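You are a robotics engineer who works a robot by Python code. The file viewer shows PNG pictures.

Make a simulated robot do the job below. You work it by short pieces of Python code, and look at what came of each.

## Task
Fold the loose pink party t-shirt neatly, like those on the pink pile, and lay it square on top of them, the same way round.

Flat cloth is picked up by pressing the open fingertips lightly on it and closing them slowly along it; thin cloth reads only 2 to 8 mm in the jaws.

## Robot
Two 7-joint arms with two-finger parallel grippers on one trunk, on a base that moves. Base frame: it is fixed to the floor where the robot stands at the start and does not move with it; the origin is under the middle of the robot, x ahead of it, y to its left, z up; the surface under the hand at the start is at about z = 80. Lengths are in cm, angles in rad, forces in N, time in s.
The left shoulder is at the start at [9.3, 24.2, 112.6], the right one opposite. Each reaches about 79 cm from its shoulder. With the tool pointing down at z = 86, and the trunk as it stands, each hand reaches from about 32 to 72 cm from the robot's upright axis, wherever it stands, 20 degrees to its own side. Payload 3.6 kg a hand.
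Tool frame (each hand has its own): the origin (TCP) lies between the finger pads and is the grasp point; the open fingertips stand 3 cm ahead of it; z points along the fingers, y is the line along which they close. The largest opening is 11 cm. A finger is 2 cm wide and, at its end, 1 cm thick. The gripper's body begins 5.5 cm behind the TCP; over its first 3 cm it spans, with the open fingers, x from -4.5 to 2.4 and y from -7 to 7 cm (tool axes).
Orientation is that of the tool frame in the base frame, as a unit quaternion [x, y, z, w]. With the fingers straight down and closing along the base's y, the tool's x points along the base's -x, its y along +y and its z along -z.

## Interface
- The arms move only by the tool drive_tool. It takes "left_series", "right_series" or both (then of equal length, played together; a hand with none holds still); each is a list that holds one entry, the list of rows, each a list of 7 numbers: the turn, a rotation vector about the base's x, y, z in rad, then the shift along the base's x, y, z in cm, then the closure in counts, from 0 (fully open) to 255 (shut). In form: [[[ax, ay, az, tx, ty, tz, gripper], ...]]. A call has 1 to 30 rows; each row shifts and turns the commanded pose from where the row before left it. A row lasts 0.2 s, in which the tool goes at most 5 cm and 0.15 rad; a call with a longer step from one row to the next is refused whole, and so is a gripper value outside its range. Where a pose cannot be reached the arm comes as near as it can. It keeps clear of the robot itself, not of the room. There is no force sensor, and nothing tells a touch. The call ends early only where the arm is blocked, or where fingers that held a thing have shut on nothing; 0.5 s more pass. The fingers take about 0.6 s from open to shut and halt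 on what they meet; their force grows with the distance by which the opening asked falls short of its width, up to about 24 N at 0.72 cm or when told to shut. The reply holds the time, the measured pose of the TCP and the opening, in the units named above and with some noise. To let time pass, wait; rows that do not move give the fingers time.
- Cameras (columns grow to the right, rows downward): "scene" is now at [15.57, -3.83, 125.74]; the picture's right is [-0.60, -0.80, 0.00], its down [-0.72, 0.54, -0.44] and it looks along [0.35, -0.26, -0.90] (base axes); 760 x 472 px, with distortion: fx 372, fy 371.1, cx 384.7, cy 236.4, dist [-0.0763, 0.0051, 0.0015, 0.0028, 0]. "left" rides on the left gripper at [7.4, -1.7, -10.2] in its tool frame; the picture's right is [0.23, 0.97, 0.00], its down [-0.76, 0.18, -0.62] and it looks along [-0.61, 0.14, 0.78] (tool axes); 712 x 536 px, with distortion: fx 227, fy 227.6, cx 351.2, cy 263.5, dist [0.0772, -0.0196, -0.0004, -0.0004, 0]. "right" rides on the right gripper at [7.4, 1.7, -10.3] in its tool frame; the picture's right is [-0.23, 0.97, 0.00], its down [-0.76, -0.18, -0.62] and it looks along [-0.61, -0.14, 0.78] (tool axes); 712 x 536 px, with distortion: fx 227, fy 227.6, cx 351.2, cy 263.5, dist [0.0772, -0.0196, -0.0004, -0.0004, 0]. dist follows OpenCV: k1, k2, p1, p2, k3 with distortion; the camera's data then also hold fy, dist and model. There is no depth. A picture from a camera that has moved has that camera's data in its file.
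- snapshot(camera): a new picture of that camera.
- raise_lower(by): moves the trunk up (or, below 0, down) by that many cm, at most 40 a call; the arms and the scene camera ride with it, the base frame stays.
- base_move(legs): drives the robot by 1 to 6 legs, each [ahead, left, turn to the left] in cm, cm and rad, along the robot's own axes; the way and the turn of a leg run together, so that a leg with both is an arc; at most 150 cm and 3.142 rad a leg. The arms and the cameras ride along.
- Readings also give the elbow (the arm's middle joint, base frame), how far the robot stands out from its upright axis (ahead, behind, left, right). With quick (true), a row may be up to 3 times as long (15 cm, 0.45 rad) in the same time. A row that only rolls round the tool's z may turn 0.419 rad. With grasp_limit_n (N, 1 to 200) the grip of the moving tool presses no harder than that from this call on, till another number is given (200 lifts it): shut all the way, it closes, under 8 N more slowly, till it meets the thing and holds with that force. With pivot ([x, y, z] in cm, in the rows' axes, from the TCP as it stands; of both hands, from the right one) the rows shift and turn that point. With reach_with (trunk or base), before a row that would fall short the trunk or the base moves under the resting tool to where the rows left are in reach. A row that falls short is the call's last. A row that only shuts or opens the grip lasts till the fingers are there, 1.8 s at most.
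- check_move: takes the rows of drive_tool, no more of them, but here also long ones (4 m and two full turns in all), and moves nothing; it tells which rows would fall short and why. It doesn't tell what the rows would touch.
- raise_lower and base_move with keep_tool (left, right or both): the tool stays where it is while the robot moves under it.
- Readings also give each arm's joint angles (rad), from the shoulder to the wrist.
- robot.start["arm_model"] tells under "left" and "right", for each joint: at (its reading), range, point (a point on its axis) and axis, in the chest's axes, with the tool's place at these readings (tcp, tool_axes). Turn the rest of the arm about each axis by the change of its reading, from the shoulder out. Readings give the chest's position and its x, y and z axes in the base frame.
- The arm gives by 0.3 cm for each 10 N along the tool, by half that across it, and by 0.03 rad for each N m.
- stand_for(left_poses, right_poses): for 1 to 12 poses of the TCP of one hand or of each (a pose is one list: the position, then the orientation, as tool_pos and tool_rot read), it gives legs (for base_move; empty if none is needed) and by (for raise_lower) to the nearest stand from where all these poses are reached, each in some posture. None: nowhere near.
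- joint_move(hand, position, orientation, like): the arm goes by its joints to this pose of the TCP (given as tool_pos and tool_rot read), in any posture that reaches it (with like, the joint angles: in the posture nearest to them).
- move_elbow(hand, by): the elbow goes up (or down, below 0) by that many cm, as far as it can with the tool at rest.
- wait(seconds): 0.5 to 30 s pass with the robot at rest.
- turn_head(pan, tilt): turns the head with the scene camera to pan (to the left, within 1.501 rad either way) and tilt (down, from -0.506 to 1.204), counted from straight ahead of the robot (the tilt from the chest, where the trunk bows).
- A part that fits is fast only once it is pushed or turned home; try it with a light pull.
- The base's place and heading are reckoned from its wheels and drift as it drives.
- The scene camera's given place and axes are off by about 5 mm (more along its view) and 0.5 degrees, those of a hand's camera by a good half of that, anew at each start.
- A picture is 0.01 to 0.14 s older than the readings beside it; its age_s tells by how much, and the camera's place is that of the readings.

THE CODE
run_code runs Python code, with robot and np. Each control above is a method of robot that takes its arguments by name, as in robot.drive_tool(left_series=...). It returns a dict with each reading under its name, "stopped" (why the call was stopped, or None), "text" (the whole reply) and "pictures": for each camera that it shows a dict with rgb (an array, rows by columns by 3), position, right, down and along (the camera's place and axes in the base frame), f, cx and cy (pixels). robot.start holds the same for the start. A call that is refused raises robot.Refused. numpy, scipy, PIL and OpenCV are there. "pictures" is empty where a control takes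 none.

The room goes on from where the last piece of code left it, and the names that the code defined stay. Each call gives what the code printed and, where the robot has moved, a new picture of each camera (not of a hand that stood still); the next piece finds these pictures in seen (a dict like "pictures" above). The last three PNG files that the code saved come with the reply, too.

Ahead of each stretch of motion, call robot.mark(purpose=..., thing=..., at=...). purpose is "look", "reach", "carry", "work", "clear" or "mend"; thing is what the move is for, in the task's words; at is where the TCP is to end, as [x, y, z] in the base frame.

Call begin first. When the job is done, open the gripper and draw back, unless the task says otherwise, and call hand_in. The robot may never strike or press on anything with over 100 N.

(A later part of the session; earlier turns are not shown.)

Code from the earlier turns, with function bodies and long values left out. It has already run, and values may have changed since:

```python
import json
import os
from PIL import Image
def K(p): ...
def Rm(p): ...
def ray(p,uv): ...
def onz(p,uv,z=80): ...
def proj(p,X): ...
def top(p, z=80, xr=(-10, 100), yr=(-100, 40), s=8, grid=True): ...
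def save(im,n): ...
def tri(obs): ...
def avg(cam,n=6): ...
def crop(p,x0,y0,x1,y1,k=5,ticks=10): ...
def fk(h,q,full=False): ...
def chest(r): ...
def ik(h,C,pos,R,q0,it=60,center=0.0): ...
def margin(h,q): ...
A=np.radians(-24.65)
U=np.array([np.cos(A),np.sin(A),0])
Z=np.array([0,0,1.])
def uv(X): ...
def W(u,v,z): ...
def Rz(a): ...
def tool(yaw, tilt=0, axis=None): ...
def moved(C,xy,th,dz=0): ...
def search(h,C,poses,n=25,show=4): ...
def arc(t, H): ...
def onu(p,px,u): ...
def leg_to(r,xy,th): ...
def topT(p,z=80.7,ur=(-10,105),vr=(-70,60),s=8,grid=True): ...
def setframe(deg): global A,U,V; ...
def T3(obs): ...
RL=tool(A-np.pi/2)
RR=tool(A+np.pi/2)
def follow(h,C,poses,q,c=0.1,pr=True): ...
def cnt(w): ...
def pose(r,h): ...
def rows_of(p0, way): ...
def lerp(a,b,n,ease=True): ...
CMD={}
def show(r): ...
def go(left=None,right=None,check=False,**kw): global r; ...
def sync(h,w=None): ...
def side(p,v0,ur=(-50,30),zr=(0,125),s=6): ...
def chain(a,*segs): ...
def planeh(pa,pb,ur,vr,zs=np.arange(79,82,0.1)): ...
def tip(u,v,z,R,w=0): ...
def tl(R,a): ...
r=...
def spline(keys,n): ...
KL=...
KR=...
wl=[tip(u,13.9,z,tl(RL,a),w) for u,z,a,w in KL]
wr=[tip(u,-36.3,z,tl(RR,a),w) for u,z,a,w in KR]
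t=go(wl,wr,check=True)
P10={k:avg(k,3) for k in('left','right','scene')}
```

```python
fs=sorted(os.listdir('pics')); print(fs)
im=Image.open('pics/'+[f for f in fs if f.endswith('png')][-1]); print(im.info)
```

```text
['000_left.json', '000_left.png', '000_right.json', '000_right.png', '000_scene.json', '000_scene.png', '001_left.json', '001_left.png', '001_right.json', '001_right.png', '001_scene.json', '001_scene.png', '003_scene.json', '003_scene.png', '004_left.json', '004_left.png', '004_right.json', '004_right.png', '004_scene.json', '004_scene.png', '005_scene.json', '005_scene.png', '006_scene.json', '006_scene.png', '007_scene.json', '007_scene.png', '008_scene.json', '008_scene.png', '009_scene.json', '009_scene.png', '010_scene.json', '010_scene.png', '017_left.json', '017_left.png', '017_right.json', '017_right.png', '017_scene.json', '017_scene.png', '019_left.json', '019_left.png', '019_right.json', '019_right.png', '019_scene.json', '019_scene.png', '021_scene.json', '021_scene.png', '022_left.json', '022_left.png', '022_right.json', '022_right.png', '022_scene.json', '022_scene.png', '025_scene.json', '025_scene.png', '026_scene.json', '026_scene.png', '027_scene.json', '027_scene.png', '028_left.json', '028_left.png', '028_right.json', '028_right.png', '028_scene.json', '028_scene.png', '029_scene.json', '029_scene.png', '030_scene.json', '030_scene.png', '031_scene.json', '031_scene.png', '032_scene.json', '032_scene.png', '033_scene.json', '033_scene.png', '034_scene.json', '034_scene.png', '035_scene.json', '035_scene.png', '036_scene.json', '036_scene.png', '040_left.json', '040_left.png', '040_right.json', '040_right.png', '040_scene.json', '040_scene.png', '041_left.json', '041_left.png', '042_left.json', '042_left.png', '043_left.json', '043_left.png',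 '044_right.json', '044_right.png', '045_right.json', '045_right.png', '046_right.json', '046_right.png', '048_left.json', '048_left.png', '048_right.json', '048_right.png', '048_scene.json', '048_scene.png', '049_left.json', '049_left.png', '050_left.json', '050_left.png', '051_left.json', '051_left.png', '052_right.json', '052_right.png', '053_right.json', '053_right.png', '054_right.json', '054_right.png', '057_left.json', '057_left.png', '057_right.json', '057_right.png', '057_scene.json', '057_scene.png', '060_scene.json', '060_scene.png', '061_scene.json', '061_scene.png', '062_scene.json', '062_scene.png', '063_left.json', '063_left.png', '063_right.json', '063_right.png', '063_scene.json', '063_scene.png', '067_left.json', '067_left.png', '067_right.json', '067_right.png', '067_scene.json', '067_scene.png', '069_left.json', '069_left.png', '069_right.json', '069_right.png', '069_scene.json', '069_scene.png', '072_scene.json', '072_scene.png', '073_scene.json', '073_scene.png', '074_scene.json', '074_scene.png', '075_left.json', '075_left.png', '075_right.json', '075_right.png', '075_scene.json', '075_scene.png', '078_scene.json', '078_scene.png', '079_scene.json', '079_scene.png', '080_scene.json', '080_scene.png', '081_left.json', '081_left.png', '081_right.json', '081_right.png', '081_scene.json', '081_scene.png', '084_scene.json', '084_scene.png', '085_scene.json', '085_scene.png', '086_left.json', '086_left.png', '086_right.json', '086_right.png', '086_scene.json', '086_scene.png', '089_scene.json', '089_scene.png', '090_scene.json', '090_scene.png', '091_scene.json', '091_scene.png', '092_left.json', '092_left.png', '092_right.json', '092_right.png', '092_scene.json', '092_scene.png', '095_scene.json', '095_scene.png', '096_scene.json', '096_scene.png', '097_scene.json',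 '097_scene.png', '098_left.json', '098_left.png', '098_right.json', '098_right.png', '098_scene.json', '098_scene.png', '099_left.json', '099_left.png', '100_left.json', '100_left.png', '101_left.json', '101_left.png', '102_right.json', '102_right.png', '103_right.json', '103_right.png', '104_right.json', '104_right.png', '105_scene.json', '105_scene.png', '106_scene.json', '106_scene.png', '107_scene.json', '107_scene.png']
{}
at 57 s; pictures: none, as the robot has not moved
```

```python
def load(n):
    d=json.load(open(f'pics/{n}.json')); d={k:(np.array(v) if isinstance(v,list) else v) for k,v in d.items()}
    d['rgb']=np.array(Image.open(f'pics/{n}.png').convert('RGB')); return d
a=load('067_left');print({k:v for k,v in a.items() if k!='rgb'})
save(np.hstack([side(load(n),-16,(-30,20),(40,130),8) for n in('067_left','067_right','075_right')]),'t1.png')
```

```text
{'position': array([ 34.36,   7.28, 111.99]), 'right': array([ 0.96, -0.2 , -0.19]), 'down': array([-0.06, -0.82,  0.58]), 'along': array([-0.27, -0.54, -0.79]), 'f': 227.0, 'cx': 351.2, 'cy': 263.5, 'fy': 227.6, 'dist': array([ 0.08, -0.02, -0.  , -0.  ,  0.  ]), 'model': 'radial', 'age_s': 0.096}
at 57 s; pictures: t1.png
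```

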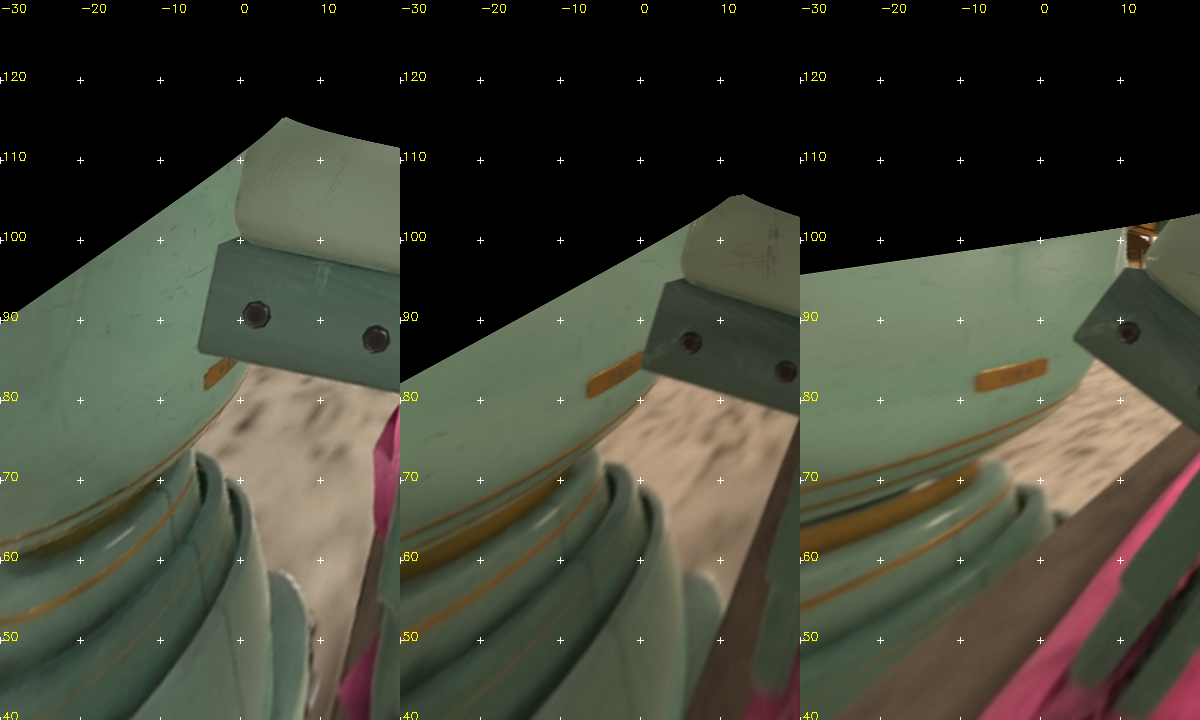

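```python
def spread(u0,v,R,wmax,zh,sg=1,n=8,tilt=0.04):
    # the finger on the -sg side stays put, the other slides on; zh: height of the holding tip
    Rt=tl(R,-sg*tilt); out=[]
    for i in range(n+1):
        w=0.4+(wmax-0.4)*i/n
        out.append(tip(u0+sg*(w-0.4)/2,v,zh+tilt*(w/2+0.5),Rt,w))
    return out
sl=spread(37.6,12.8,RL,11,80.4); sr=spread(29.2,-36.4,RR,9,80.35)
up=lambda p,dz:(p[0]+Z*dz,p[1],p[2])
wl=lerp(CMD['left'],up(sl[0],3.5),5)+lerp(up(sl[0],3.5),sl[0],3)+sl[1:]+[sl[-1]]+lerp(sl[-1],(sl[-1][0]+Z*8+U*2,RL,9),4)
wr=lerp(CMD['right'],up(sr[0],3.5),5)+lerp(up(sr[0],3.5),sr[0],3)+sr[1:]+[sr[-1]]+lerp(sr[-1],(sr[-1][0]+Z*8+U*5,RR,8),4)
t=go(wl,wr,check=True)
if 'short' not in t:
    robot.mark(purpose="work",thing="pink t-shirt, smooth sleeve tip and hem corner",at=sl[-1][0].tolist())
    go(wl,wr)
    P9=avg('scene',3); save(topT(P9,81.3,(10,90),(-50,45),11),'t1.png')
```

```text
every row is in reach
t 61.7 stopped None
  left [44.74 12.79 91.77] z-axis [-0.  0. -1.] w 8.96 q [ 1.66  0.63 -1.4   1.14  2.09 -1.98 -0.42]
  right [ 38.3  -36.34  91.53] z-axis [ 0. -0. -1.] w 7.94 q [ 1.56  0.63 -1.31  1.54  2.1  -2.09  0.01]
  base [-17.77 -15.97] -0.3 chest z 112.98
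at 62 s; pictures: scene, right, left, t1.png
```

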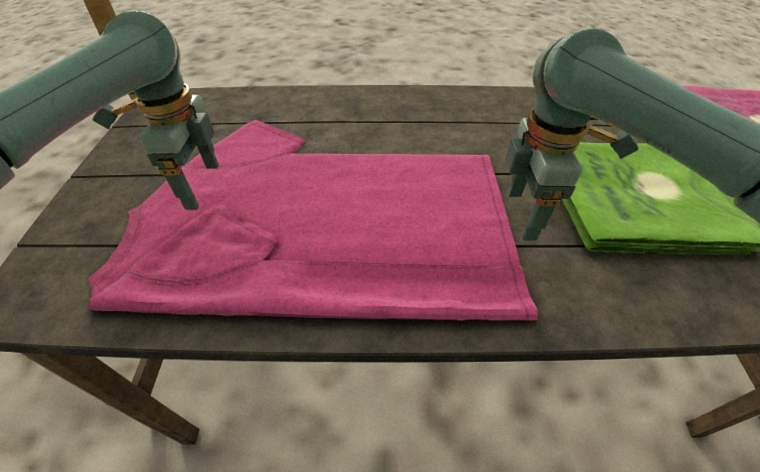

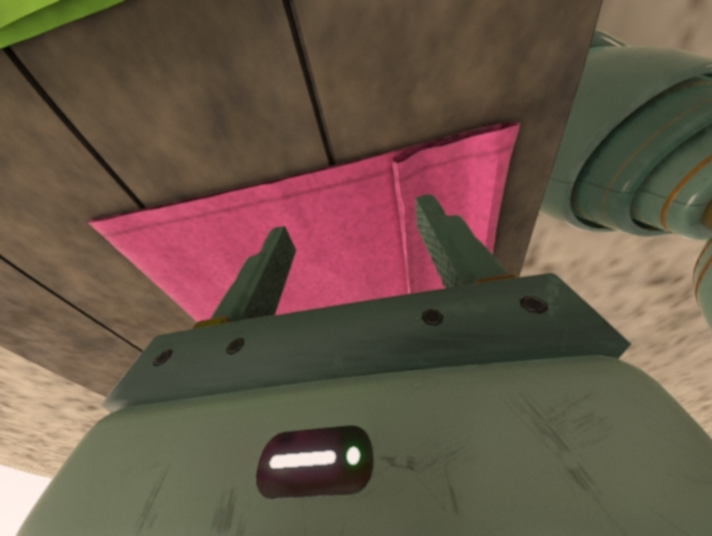

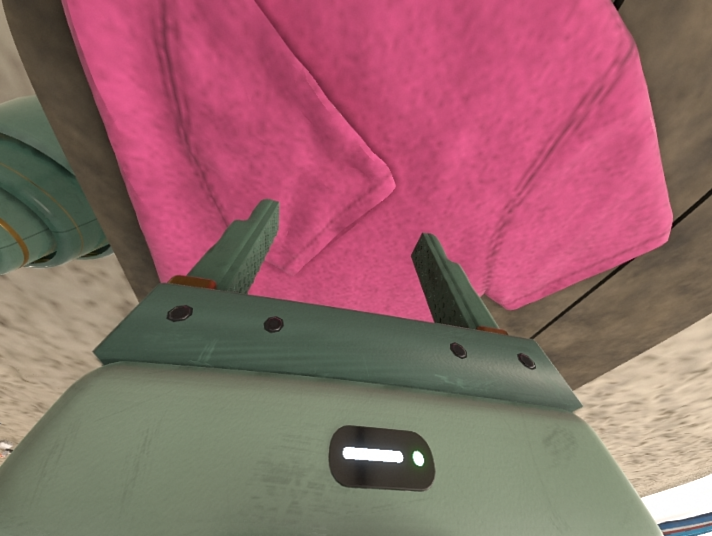

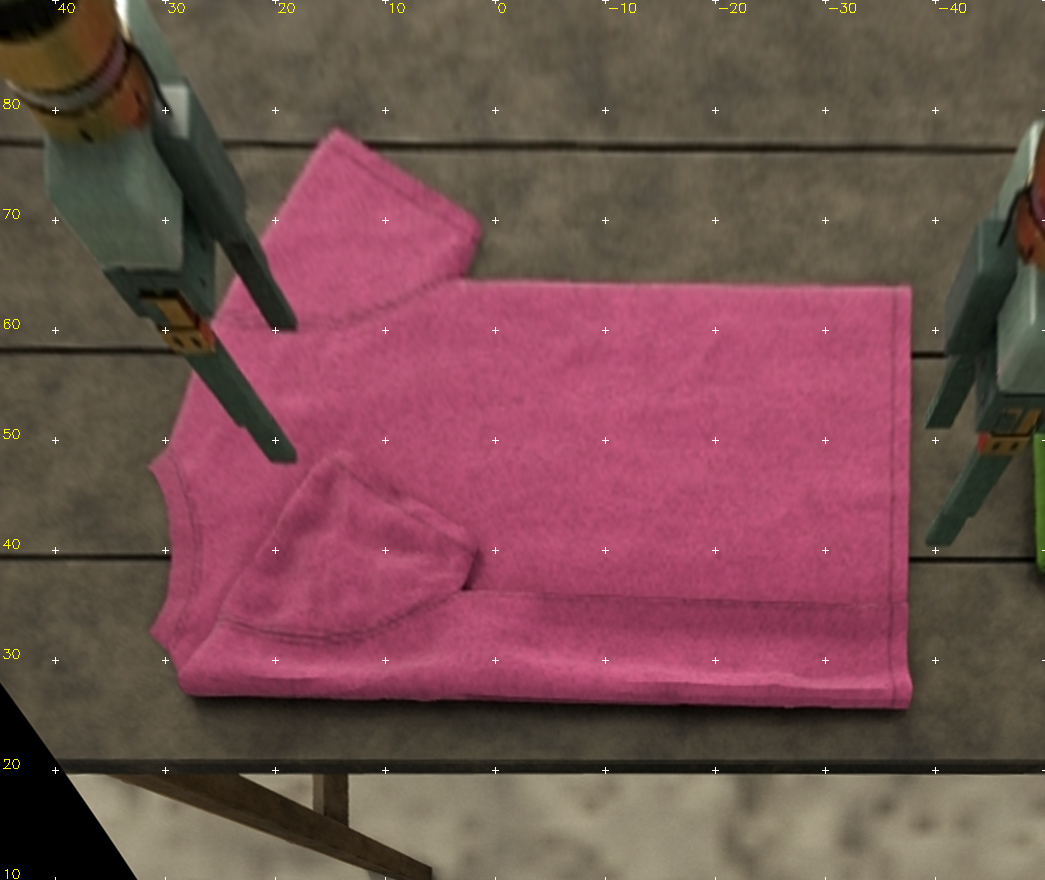

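```python
C113=(Rz(-r['robot x, y, heading'][2])@(chest(r)[0]-np.r_[r['robot x, y, heading'][:2],0]),Rz(-r['robot x, y, heading'][2])@chest(r)[1])
def stand(u,v,deg,Cb=None): return moved(Cb or C113,W(u,v,0),A+np.radians(deg))
FK_L=[(17,0,0),(15.5,4.5,-.05),(12.5,9.7,-.12),(8.4,14,-.2),(3,14.6,-.3),(-3,13.8,-.42),(-8.4,11.2,-.55),(-12.7,6.8,-.67),(-15,2.4,-.75)]
FK_R=[(5.1,0,0),(4.8,1.5,-.05),(4,3.2,-.12),(2.8,4.5,-.2),(1.4,4.6,-.3),(0,4.3,-.42),(-1.5,3.6,-.55),(-2.8,2.8,-.67),(-3.8,2.1,-.75)]
L=[tip(74,13.6,80.1,RL)]+[tip(54.5+d,13.6,80.5+h,tl(RL,a)) for d,h,a in FK_L]
Rr=[tip(61.5,-36.3,80.1,RR)]+[tip(54.2+d,-36.3,80.5+h,tl(RR,a)) for d,h,a in FK_R]
for nm,C,sl_ in (('near stand',stand(2,-12,-12),slice(0,6)),('back stand',stand(-11,-12,-3),slice(5,None))):
    print(nm); follow('left',C,[p[:2] for p in L[sl_]],r['left_joint angles']); print(); follow('right',C,[p[:2] for p in Rr[sl_]],r['right_joint angles'])
```

```text
near stand
   [ 1.48  0.51 -1.15  0.54  1.77 -1.8  -0.81] e0.00 0.00 m0.51 [ 45.42  16.64 105.48]
   [ 1.42  0.66 -1.14  0.87  1.82 -1.86 -0.61] e0.00 0.00 m0.84 [ 43.66  21.28 104.44]
   [ 1.45  0.79 -1.17  1.14  1.9  -1.93 -0.45] e0.00 0.00 m0.93 [ 42.3   24.97 106.11]
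   [ 1.56  0.96 -1.26  1.45  1.99 -1.94 -0.28] e0.00 0.00 m0.88 [ 40.09  29.09 109.09]
   [ 1.68  1.11 -1.33  1.74  2.03 -1.94 -0.13] e0.00 0.00 m0.77 [ 37.13  32.58 111.66]
   [ 1.66  1.28 -1.32  2.07  1.96 -1.87  0.  ] e0.00 0.00 m0.44 [ 32.98  35.88 112.02]

   [ 1.44  0.18 -1.23  0.89  1.76 -1.91 -0.51] e0.00 0.00 m0.58 [ 34.42 -46.44 103.35]
   [ 1.44  0.27 -1.29  1.08  1.82 -1.92 -0.39] e0.00 0.00 m0.68 [ 33.4  -49.2  103.29]
   [ 1.47  0.33 -1.32  1.2   1.82 -1.89 -0.34] e0.00 0.00 m0.73 [ 32.89 -50.87 104.06]
   [ 1.49  0.41 -1.35  1.37  1.8  -1.85 -0.27] e0.00 0.00 m0.81 [ 31.97 -53.05 104.92]
   [ 1.5   0.49 -1.37  1.54  1.75 -1.81 -0.19] e0.00 0.00 m0.89 [ 30.73 -55.19 105.4 ]
   [ 1.47  0.57 -1.37  1.71  1.63 -1.75 -0.12] e0.00 0.00 m0.80 [ 29.05 -57.14 104.86]
back stand
   [ 1.71  0.67 -1.33  1.25  1.85 -1.8  -0.4 ] e0.00 0.00 m1.01 [ 26.07  27.58 111.57]
   [ 1.65  0.9  -1.35  1.72  1.72 -1.72 -0.19] e0.00 0.00 m0.79 [ 21.66  33.3  110.63]
   [ 1.55  1.07 -1.37  2.07  1.48 -1.61 -0.02] e0.00 0.00 m0.44 [ 17.4   36.84 109.21]
   [ 1.31  1.18 -1.35  2.29  1.11 -1.52  0.13] e0.00 0.00 m0.22 [ 13.79  38.65 106.62]
   [ 1.08  1.2  -1.34  2.34  0.77 -1.45  0.22] e0.00 0.00 m0.17 [ 11.65  39.04 104.04]

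   [ 1.42  0.48 -1.13  1.21  1.54 -1.74 -0.45] e0.00 0.00 m0.88 [ 23.7  -49.94 103.59]
   [ 1.35  0.58 -1.14  1.44  1.42 -1.65 -0.36] e0.00 0.00 m0.98 [ 21.6  -52.81 102.34]
   [ 1.27  0.67 -1.15  1.63  1.23 -1.54 -0.28] e0.00 0.00 m0.89 [ 19.29 -55.12 100.98]
   [ 1.18  0.74 -1.16  1.76  1.04 -1.45 -0.21] e0.00 0.00 m0.75 [ 17.18 -56.65  99.7 ]
   [ 1.12  0.77 -1.16  1.84  0.88 -1.39 -0.15] e0.00 0.00 m0.67 [ 15.68 -57.48  98.76]
at 62 s; pictures: none, as the robot has not moved
```

```python
robot.mark(purpose="reach",thing="pink t-shirt, far sleeve and hem corner",at=W(74,13.6,83).tolist())
r=robot.base_move(legs=[leg_to(r,W(2,-12,0),A+np.radians(-12))]); show(r); sync('left');sync('right')
wl=lerp(CMD['left'],(W(73.6,13.6,89),RL,4.6),7); wr=lerp(CMD['right'],(W(61.3,-36.3,89),RR,4.6),7)
t=go(wl,wr,check=True)
if 'short' not in t:
    go(wl,wr)
    P11={k:avg(k,3) for k in('left','right','scene')}
    save(np.hstack([topT(P11['left'],80.8,(45,85),(0,30),18),topT(P11['right'],80.8,(45,85),(-50,-20),18)]),'t1.png')
    save(topT(P11['scene'],81,(15,90),(-50,45),11),'t2.png')
```

```text
t 65.4 stopped None
  left [68.84  2.67 91.75] z-axis [ 0.  0. -1.] w 8.96 q [ 1.66  0.63 -1.4   1.14  2.09 -1.98 -0.42]
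  right [ 52.08 -43.95  91.52] z-axis [ 0. -0. -1.] w 7.94 q [ 1.56  0.63 -1.31  1.53  2.09 -2.09  0.01]
  base [  1.19 -12.08] -12.6 chest z 112.98
every row is in reach
t 67.2 stopped None
  left [73.65 13.58 88.98] z-axis [-0. -0. -1.] w 4.58 q [ 1.61  0.61 -1.33  0.69  1.99 -1.9  -0.68]
  right [ 61.37 -36.32  88.91] z-axis [-0. -0. -1.] w 4.55 q [ 1.55  0.18 -1.26  0.92  1.91 -2.03 -0.42]
  base [  1.18 -12.07] -12.6 chest z 112.97
at 67 s; pictures: scene, right, left, t1.png, t2.png
```

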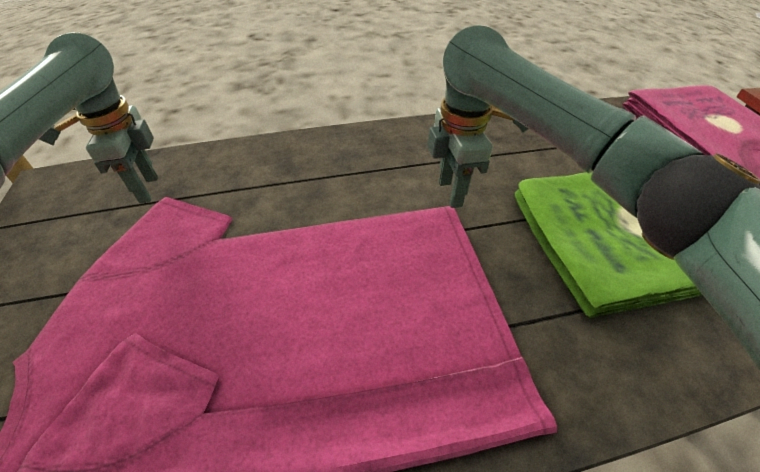

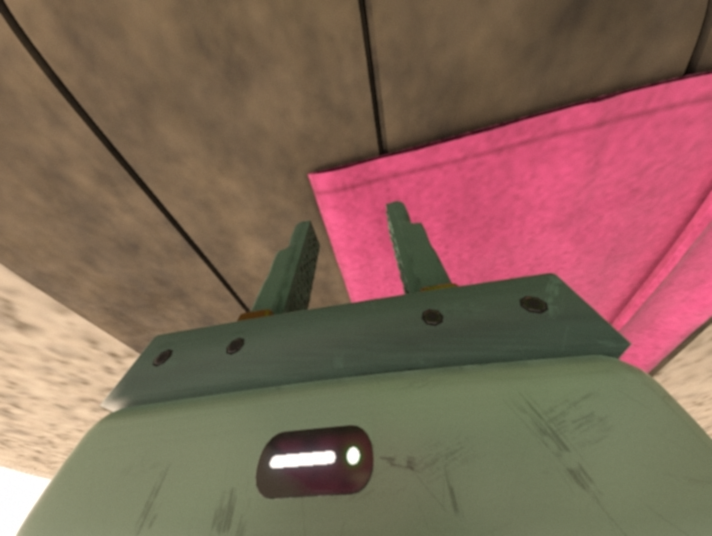

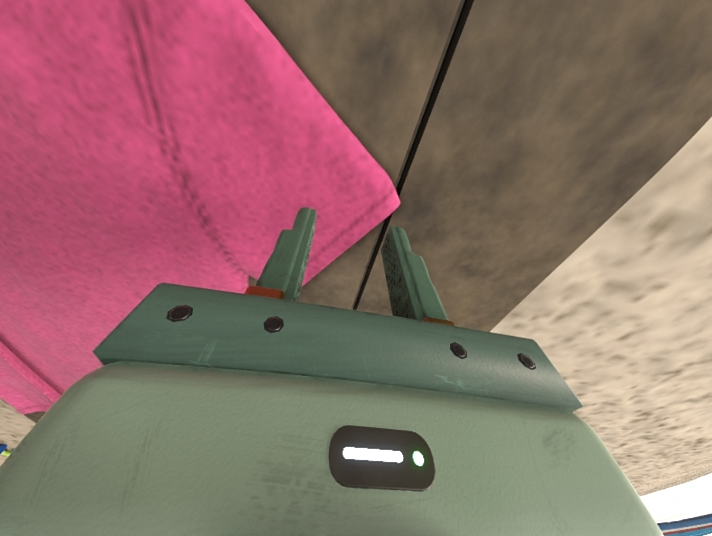

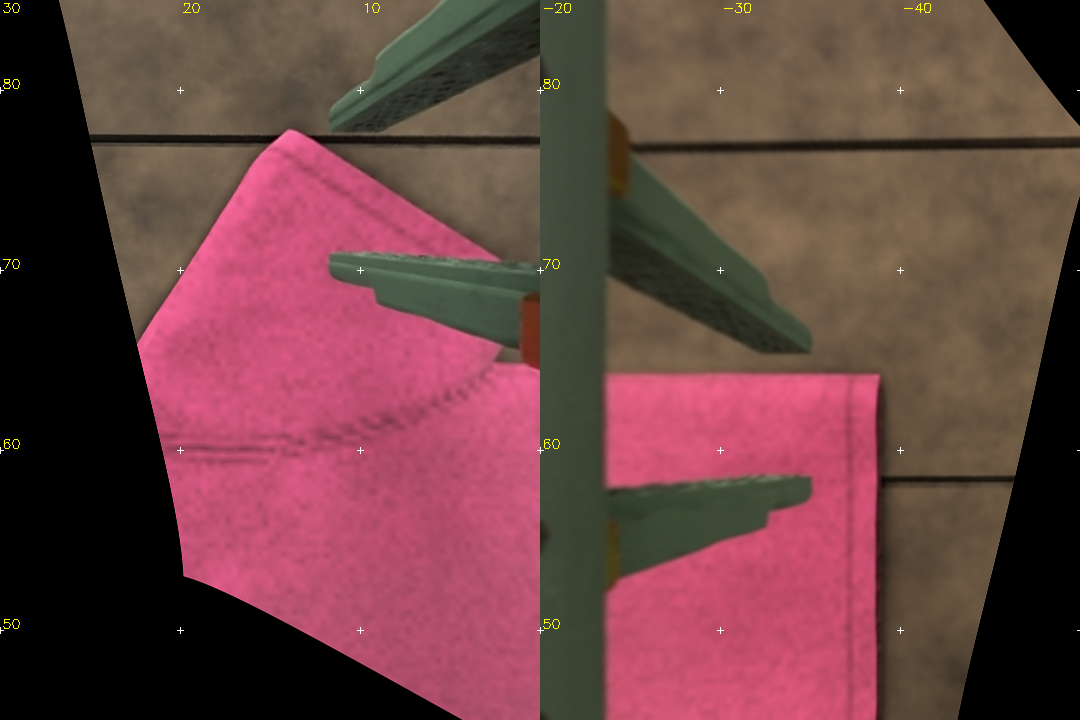

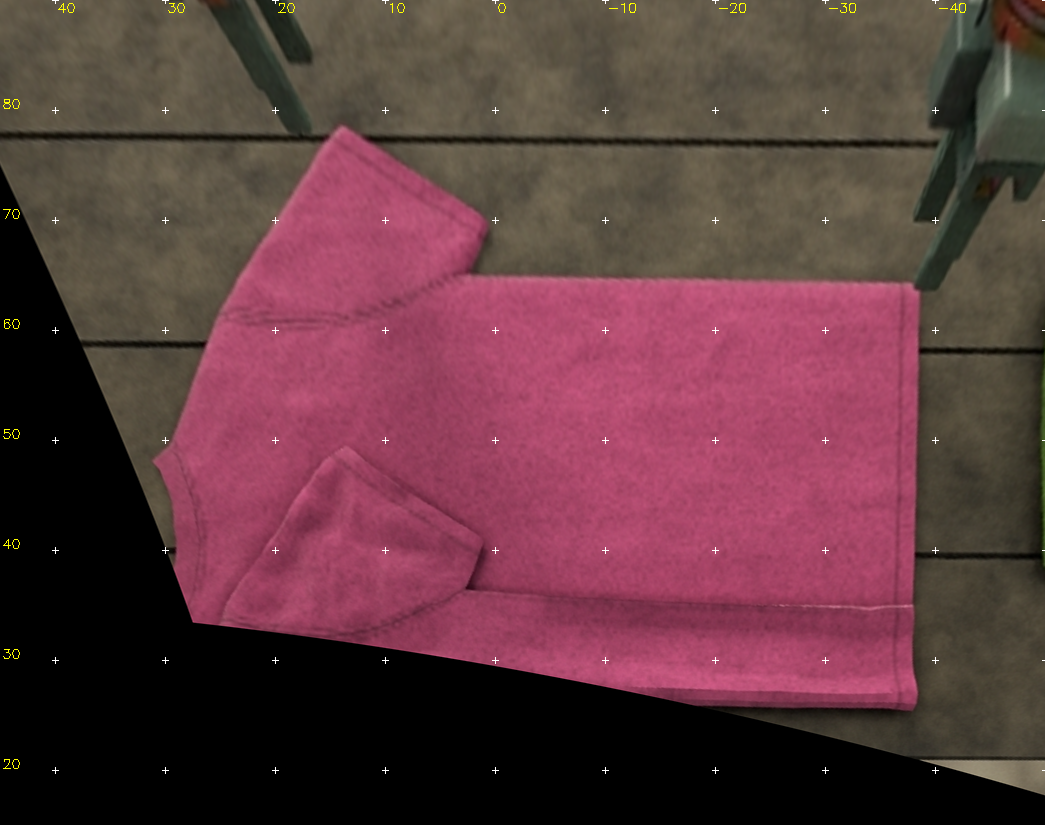

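```python
robot.mark(purpose="reach",thing="pink t-shirt, far sleeve and hem corner",at=W(73.5,13.2,82.8).tolist())
wl=chain(CMD['left'],((W(73.5,13.2,84.4),RL,4.6),3),((W(73.5,13.2,82.8),RL,4.6),4))
wr=chain(CMD['right'],((W(61.0,-37.0,84.4),RR,4.6),3),((W(61.0,-37.0,82.75),RR,4.6),4))
go(wl,wr)
gl=r['left_tool_pos'][2]-82.8; gr=r['right_tool_pos'][2]-82.75; print(gl,gr)
if min(gl,gr)>0.15:
    robot.mark(purpose="work",thing="pink t-shirt, pinch far side",at=W(71.4,13.2,82.9).tolist())
    wl=chain(CMD['left'],((W(71.5,13.2,82.85),RL,0.6),8),((W(71.4,13.2,82.9),RL,0),2))
    wr=chain(CMD['right'],((W(59.0,-37,82.8),RR,0.6),8),((W(58.9,-37,82.85),RR,0),2))
    go(wl,wr)
```

```text
t 68.8 stopped None
  left [73.53 13.2  83.22] z-axis [ 0. -0. -1.] w 4.58 q [ 1.51  0.55 -1.31  0.59  1.89 -1.75 -0.8 ]
  right [ 60.98 -37.04  83.16] z-axis [ 0.01 -0.   -1.  ] w 4.55 q [ 1.45  0.17 -1.26  0.88  1.77 -1.89 -0.53]
  base [  1.18 -12.07] -12.5 chest z 113.02
0.4200000000000017 0.4099999999999966
t 71.8 stopped None
  left [71.4  13.18 83.22] z-axis [-0. -0. -1.] w 0.35 q [ 1.5   0.69 -1.37  0.87  1.94 -1.74 -0.65]
  right [ 58.87 -36.97  83.15] z-axis [ 0.01  0.   -1.  ] w 0.38 q [ 1.43  0.26 -1.27  1.07  1.8  -1.92 -0.42]
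  base [  1.18 -12.07] -12.6 chest z 113.05
at 72 s; pictures: scene, right, left
```

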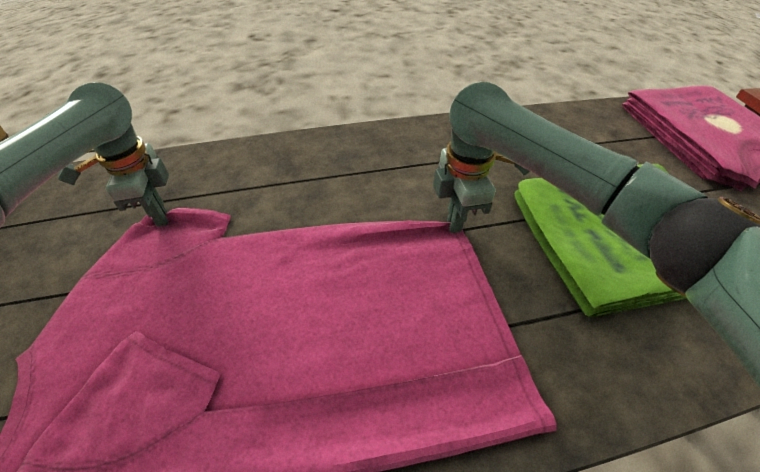

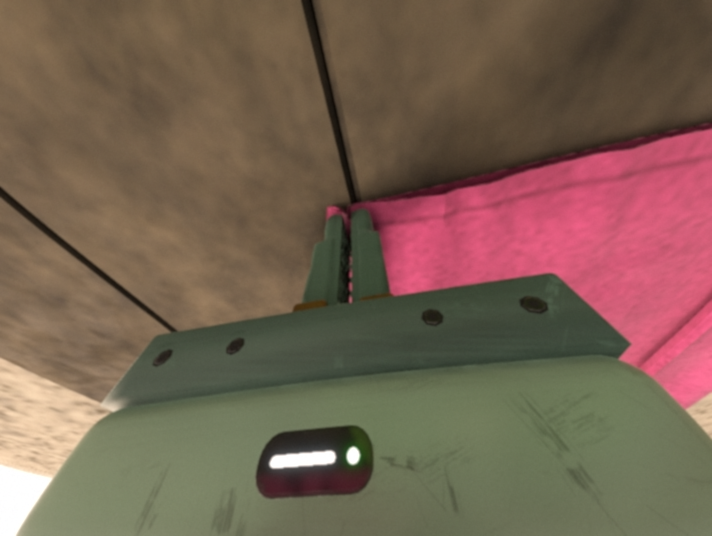

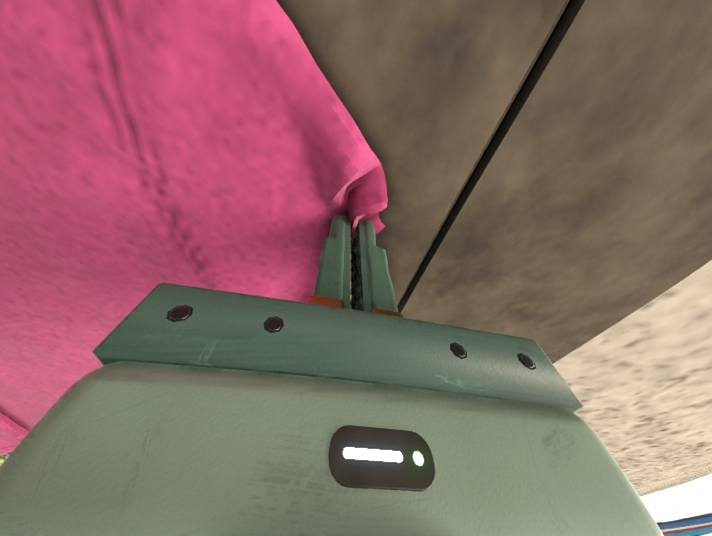

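```python
FK_L=[(16.3,-0.4,0),(14.9,4.2,-.05),(11.8,9.2,-.12),(7.8,13.1,-.2),(2.8,13.7,-.3),(-2.8,12.9,-.42),(-7.9,10.5,-.55),(-11.9,6.5,-.67),(-14,2.7,-.75)]
FK_R=[(4.7,-0.4,0),(4.5,1.4,-.05),(3.8,2.9,-.12),(2.7,4.1,-.2),(1.3,4.3,-.3),(0,4.0,-.42),(-1.3,3.4,-.55),(-2.5,2.7,-.67),(-3.3,2.1,-.75)]
aL=[tip(55.1+d,13.2,80.5+h,tl(RL,a)) for d,h,a in spline(FK_L,24)]
aR=[tip(54.2+d,-37,80.5+h,tl(RR,a)) for d,h,a in spline(FK_R,24)]
t=go(aL[:12],aR[:12],check=True)
if 'short' not in t:
    robot.mark(purpose="work",thing="pink t-shirt, fold far side",at=aL[-1][0].tolist())
    go(aL[:12],aR[:12])
    r=robot.base_move(legs=[leg_to(r,W(-12,-12,0),A+np.radians(-6))],keep_tool='both'); show(r)
    P9=avg('scene',3); save(topT(P9,81,(10,90),(-50,45),11),'t1.png')
```

```text
every row is in reach
t 74.7 stopped None
  left [56.91 13.2  97.11] z-axis [ 0.29  0.   -0.96] w 0.35 q [ 1.66  1.28 -1.34  2.06  1.93 -1.84 -0.01]
  right [ 54.51 -36.98  87.71] z-axis [ 0.29 -0.   -0.96] w 0.38 q [ 1.39  0.54 -1.26  1.69  1.6  -1.83 -0.16]
  base [  1.18 -12.07] -12.6 chest z 113.04
t 78.2 stopped None
  left [56.72 13.43 97.09] z-axis [ 0.3   0.   -0.95] w 0.35 q [ 1.68  0.75 -1.32  1.29  1.83 -1.79 -0.39]
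  right [ 54.46 -36.78  87.67] z-axis [ 0.3  -0.   -0.96] w 0.38 q [ 1.45  0.38 -1.17  1.08  1.53 -1.69 -0.54]
  base [-12.15 -11.72] -5.7 chest z 112.97
at 79 s; pictures: scene, right, left, t1.png
```

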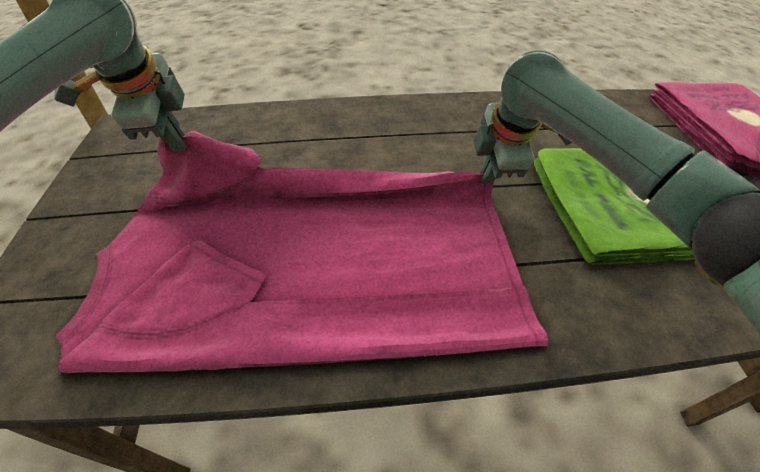

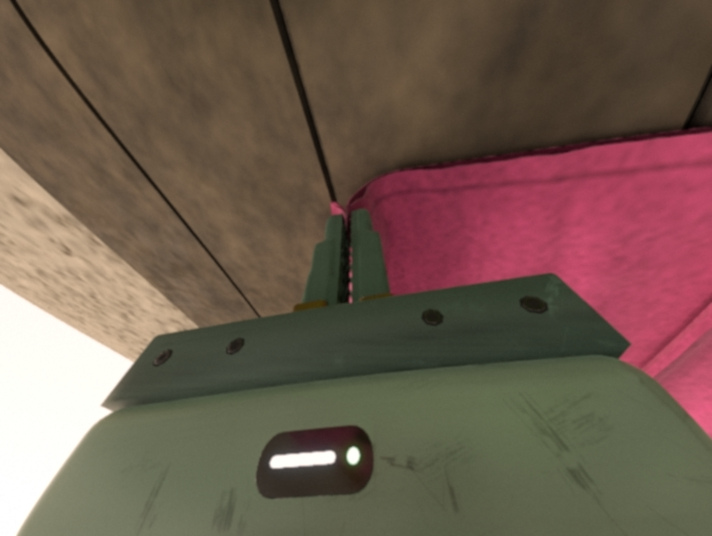

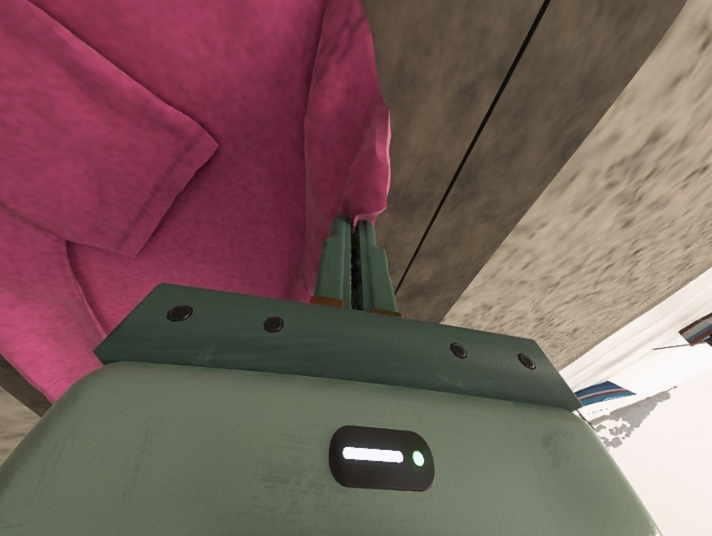

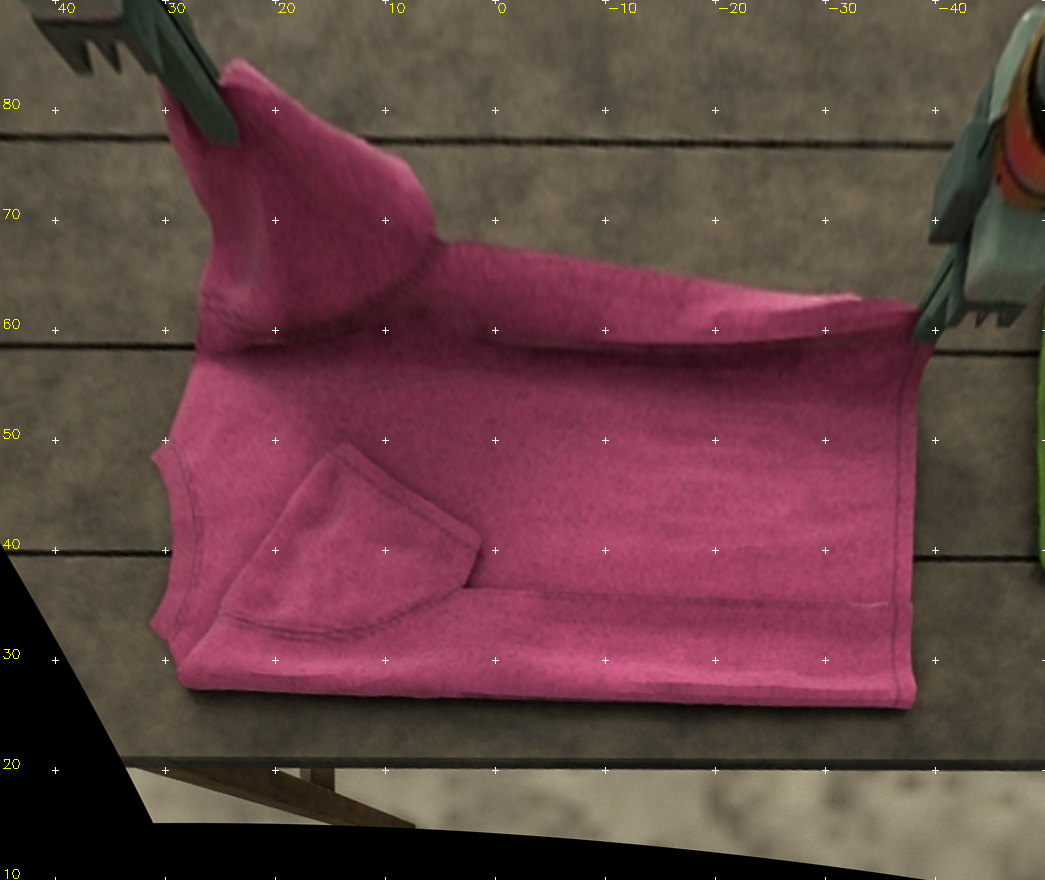

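```python
sync('left');sync('right')
t=go(aL[12:],aR[12:],check=True)
if 'short' not in t:
    go(aL[12:],aR[12:])
    P12={k:avg(k,2) for k in('left','right','scene')}
    save(topT(P12['scene'],81.3,(10,90),(-50,45),11),'t1.png')
    save(np.hstack([topT(P12['left'],81.3,(20,65),(0,35),14),topT(P12['right'],81.3,(20,65),(-50,-15),14)]),'t2.png')
```

```text
every row is in reach
t 81.4 stopped None
  left [38.98 13.1  85.39] z-axis [ 0.68  0.   -0.73] w 0.35 q [ 1.19  1.23 -1.44  2.31  0.79 -1.41  0.26]
  right [ 48.82 -36.97  84.85] z-axis [ 0.68  0.   -0.73] w 0.38 q [ 1.17  0.69 -1.19  1.73  0.9  -1.34 -0.23]
  base [-12.15 -11.72] -5.7 chest z 112.98
at 82 s; pictures: scene, right, left, t1.png, t2.png
```

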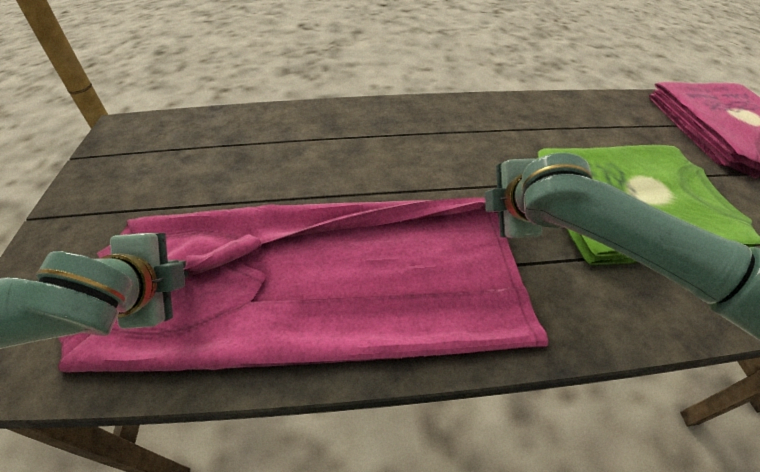

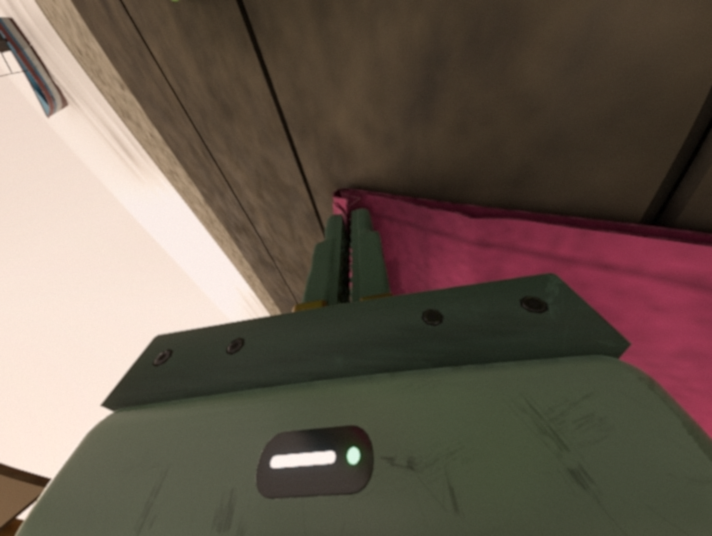

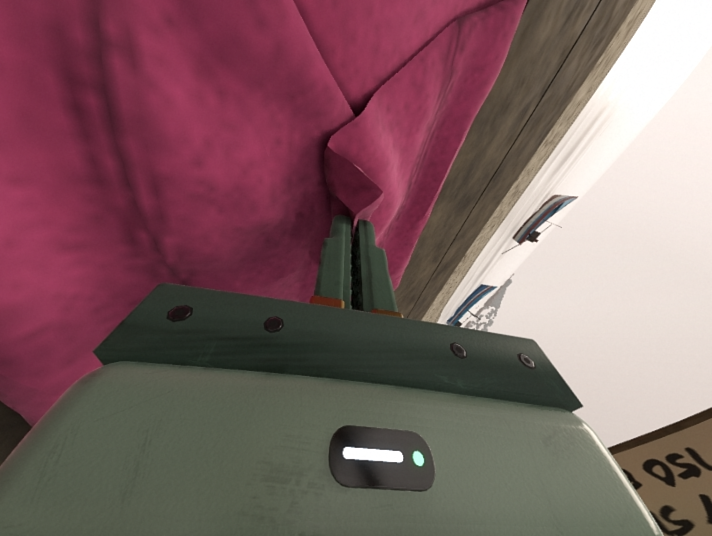

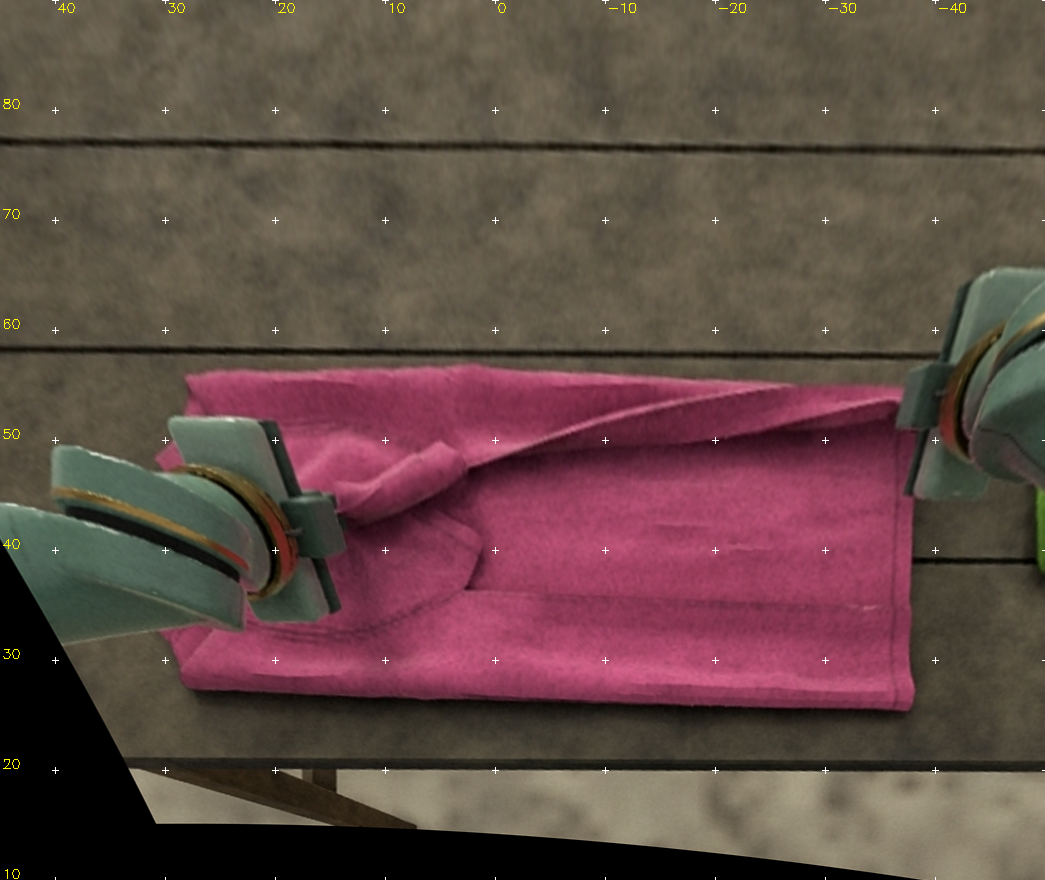

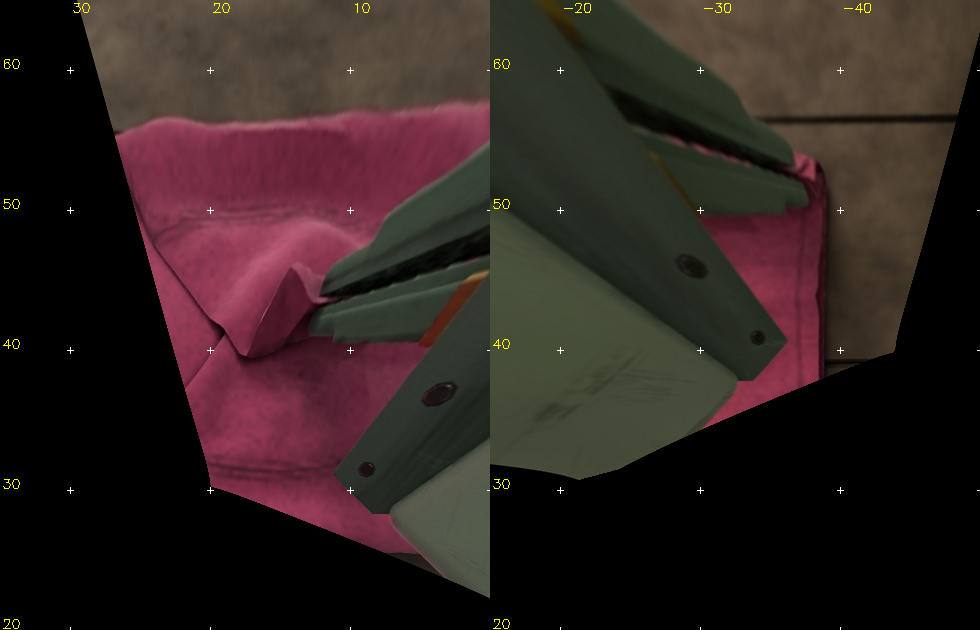

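```python
robot.mark(purpose="clear",thing="pink t-shirt, far flap",at=W(42,13.2,91).tolist())
KL=[(40.2,83.1,-.72,0),(39.3,83.1,-.68,0),(39,83.1,-.62,1.5),(38.5,83.1,-.53,3),(37.3,83,-.42,3.2),(35.8,82.9,-.3,3.2),(34.3,82.8,-.18,3.2),(33,83.3,-.08,3.2),(33,85.5,0,3.2),(35.5,87.5,0,3),(39,88.5,0,2),(42,88.5,0,1)]
KR=[(50.8,82.6,-.72,0),(50.6,82.6,-.68,0),(50.4,82.6,-.62,1.5),(50,82.6,-.53,3),(48.7,82.5,-.42,3.2),(46.8,82.3,-.3,3.2),(44.8,82.2,-.18,3.2),(43,82.5,-.08,3.2),(42.5,84.8,0,3.2),(44.5,87,0,3),(47.5,88,0,2),(50,88,0,1)]
wl=[tip(u,13.2,z,tl(RL,a),w) for u,z,a,w in KL]
wr=[tip(u,-37,z,tl(RR,a),w) for u,z,a,w in KR]
t=go(wl,wr,check=True)
if 'short' not in t:
    go(wl,wr)
    P12={k:avg(k,2) for k in('left','right','scene')}
    save(topT(P12['scene'],81.3,(10,90),(-50,45),11),'t1.png')
    save(np.hstack([topT(P12['left'],81.8,(20,65),(0,35),14),topT(P12['right'],81.5,(20,65),(-50,-15),14)]),'t2.png')
```

```text
every row is in reach
t 84.6 stopped None
  left [41.96 13.19 91.59] z-axis [-0.  0. -1.] w 0.98 q [ 1.61  0.99 -1.42  1.77  2.13 -1.96 -0.05]
  right [ 49.9  -37.04  91.01] z-axis [-0.01 -0.   -1.  ] w 0.98 q [ 1.58  0.36 -1.24  1.02  1.99 -2.09 -0.35]
  base [-12.16 -11.72] -5.7 chest z 112.97
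at 85 s; pictures: scene, right, left, t1.png, t2.png
```

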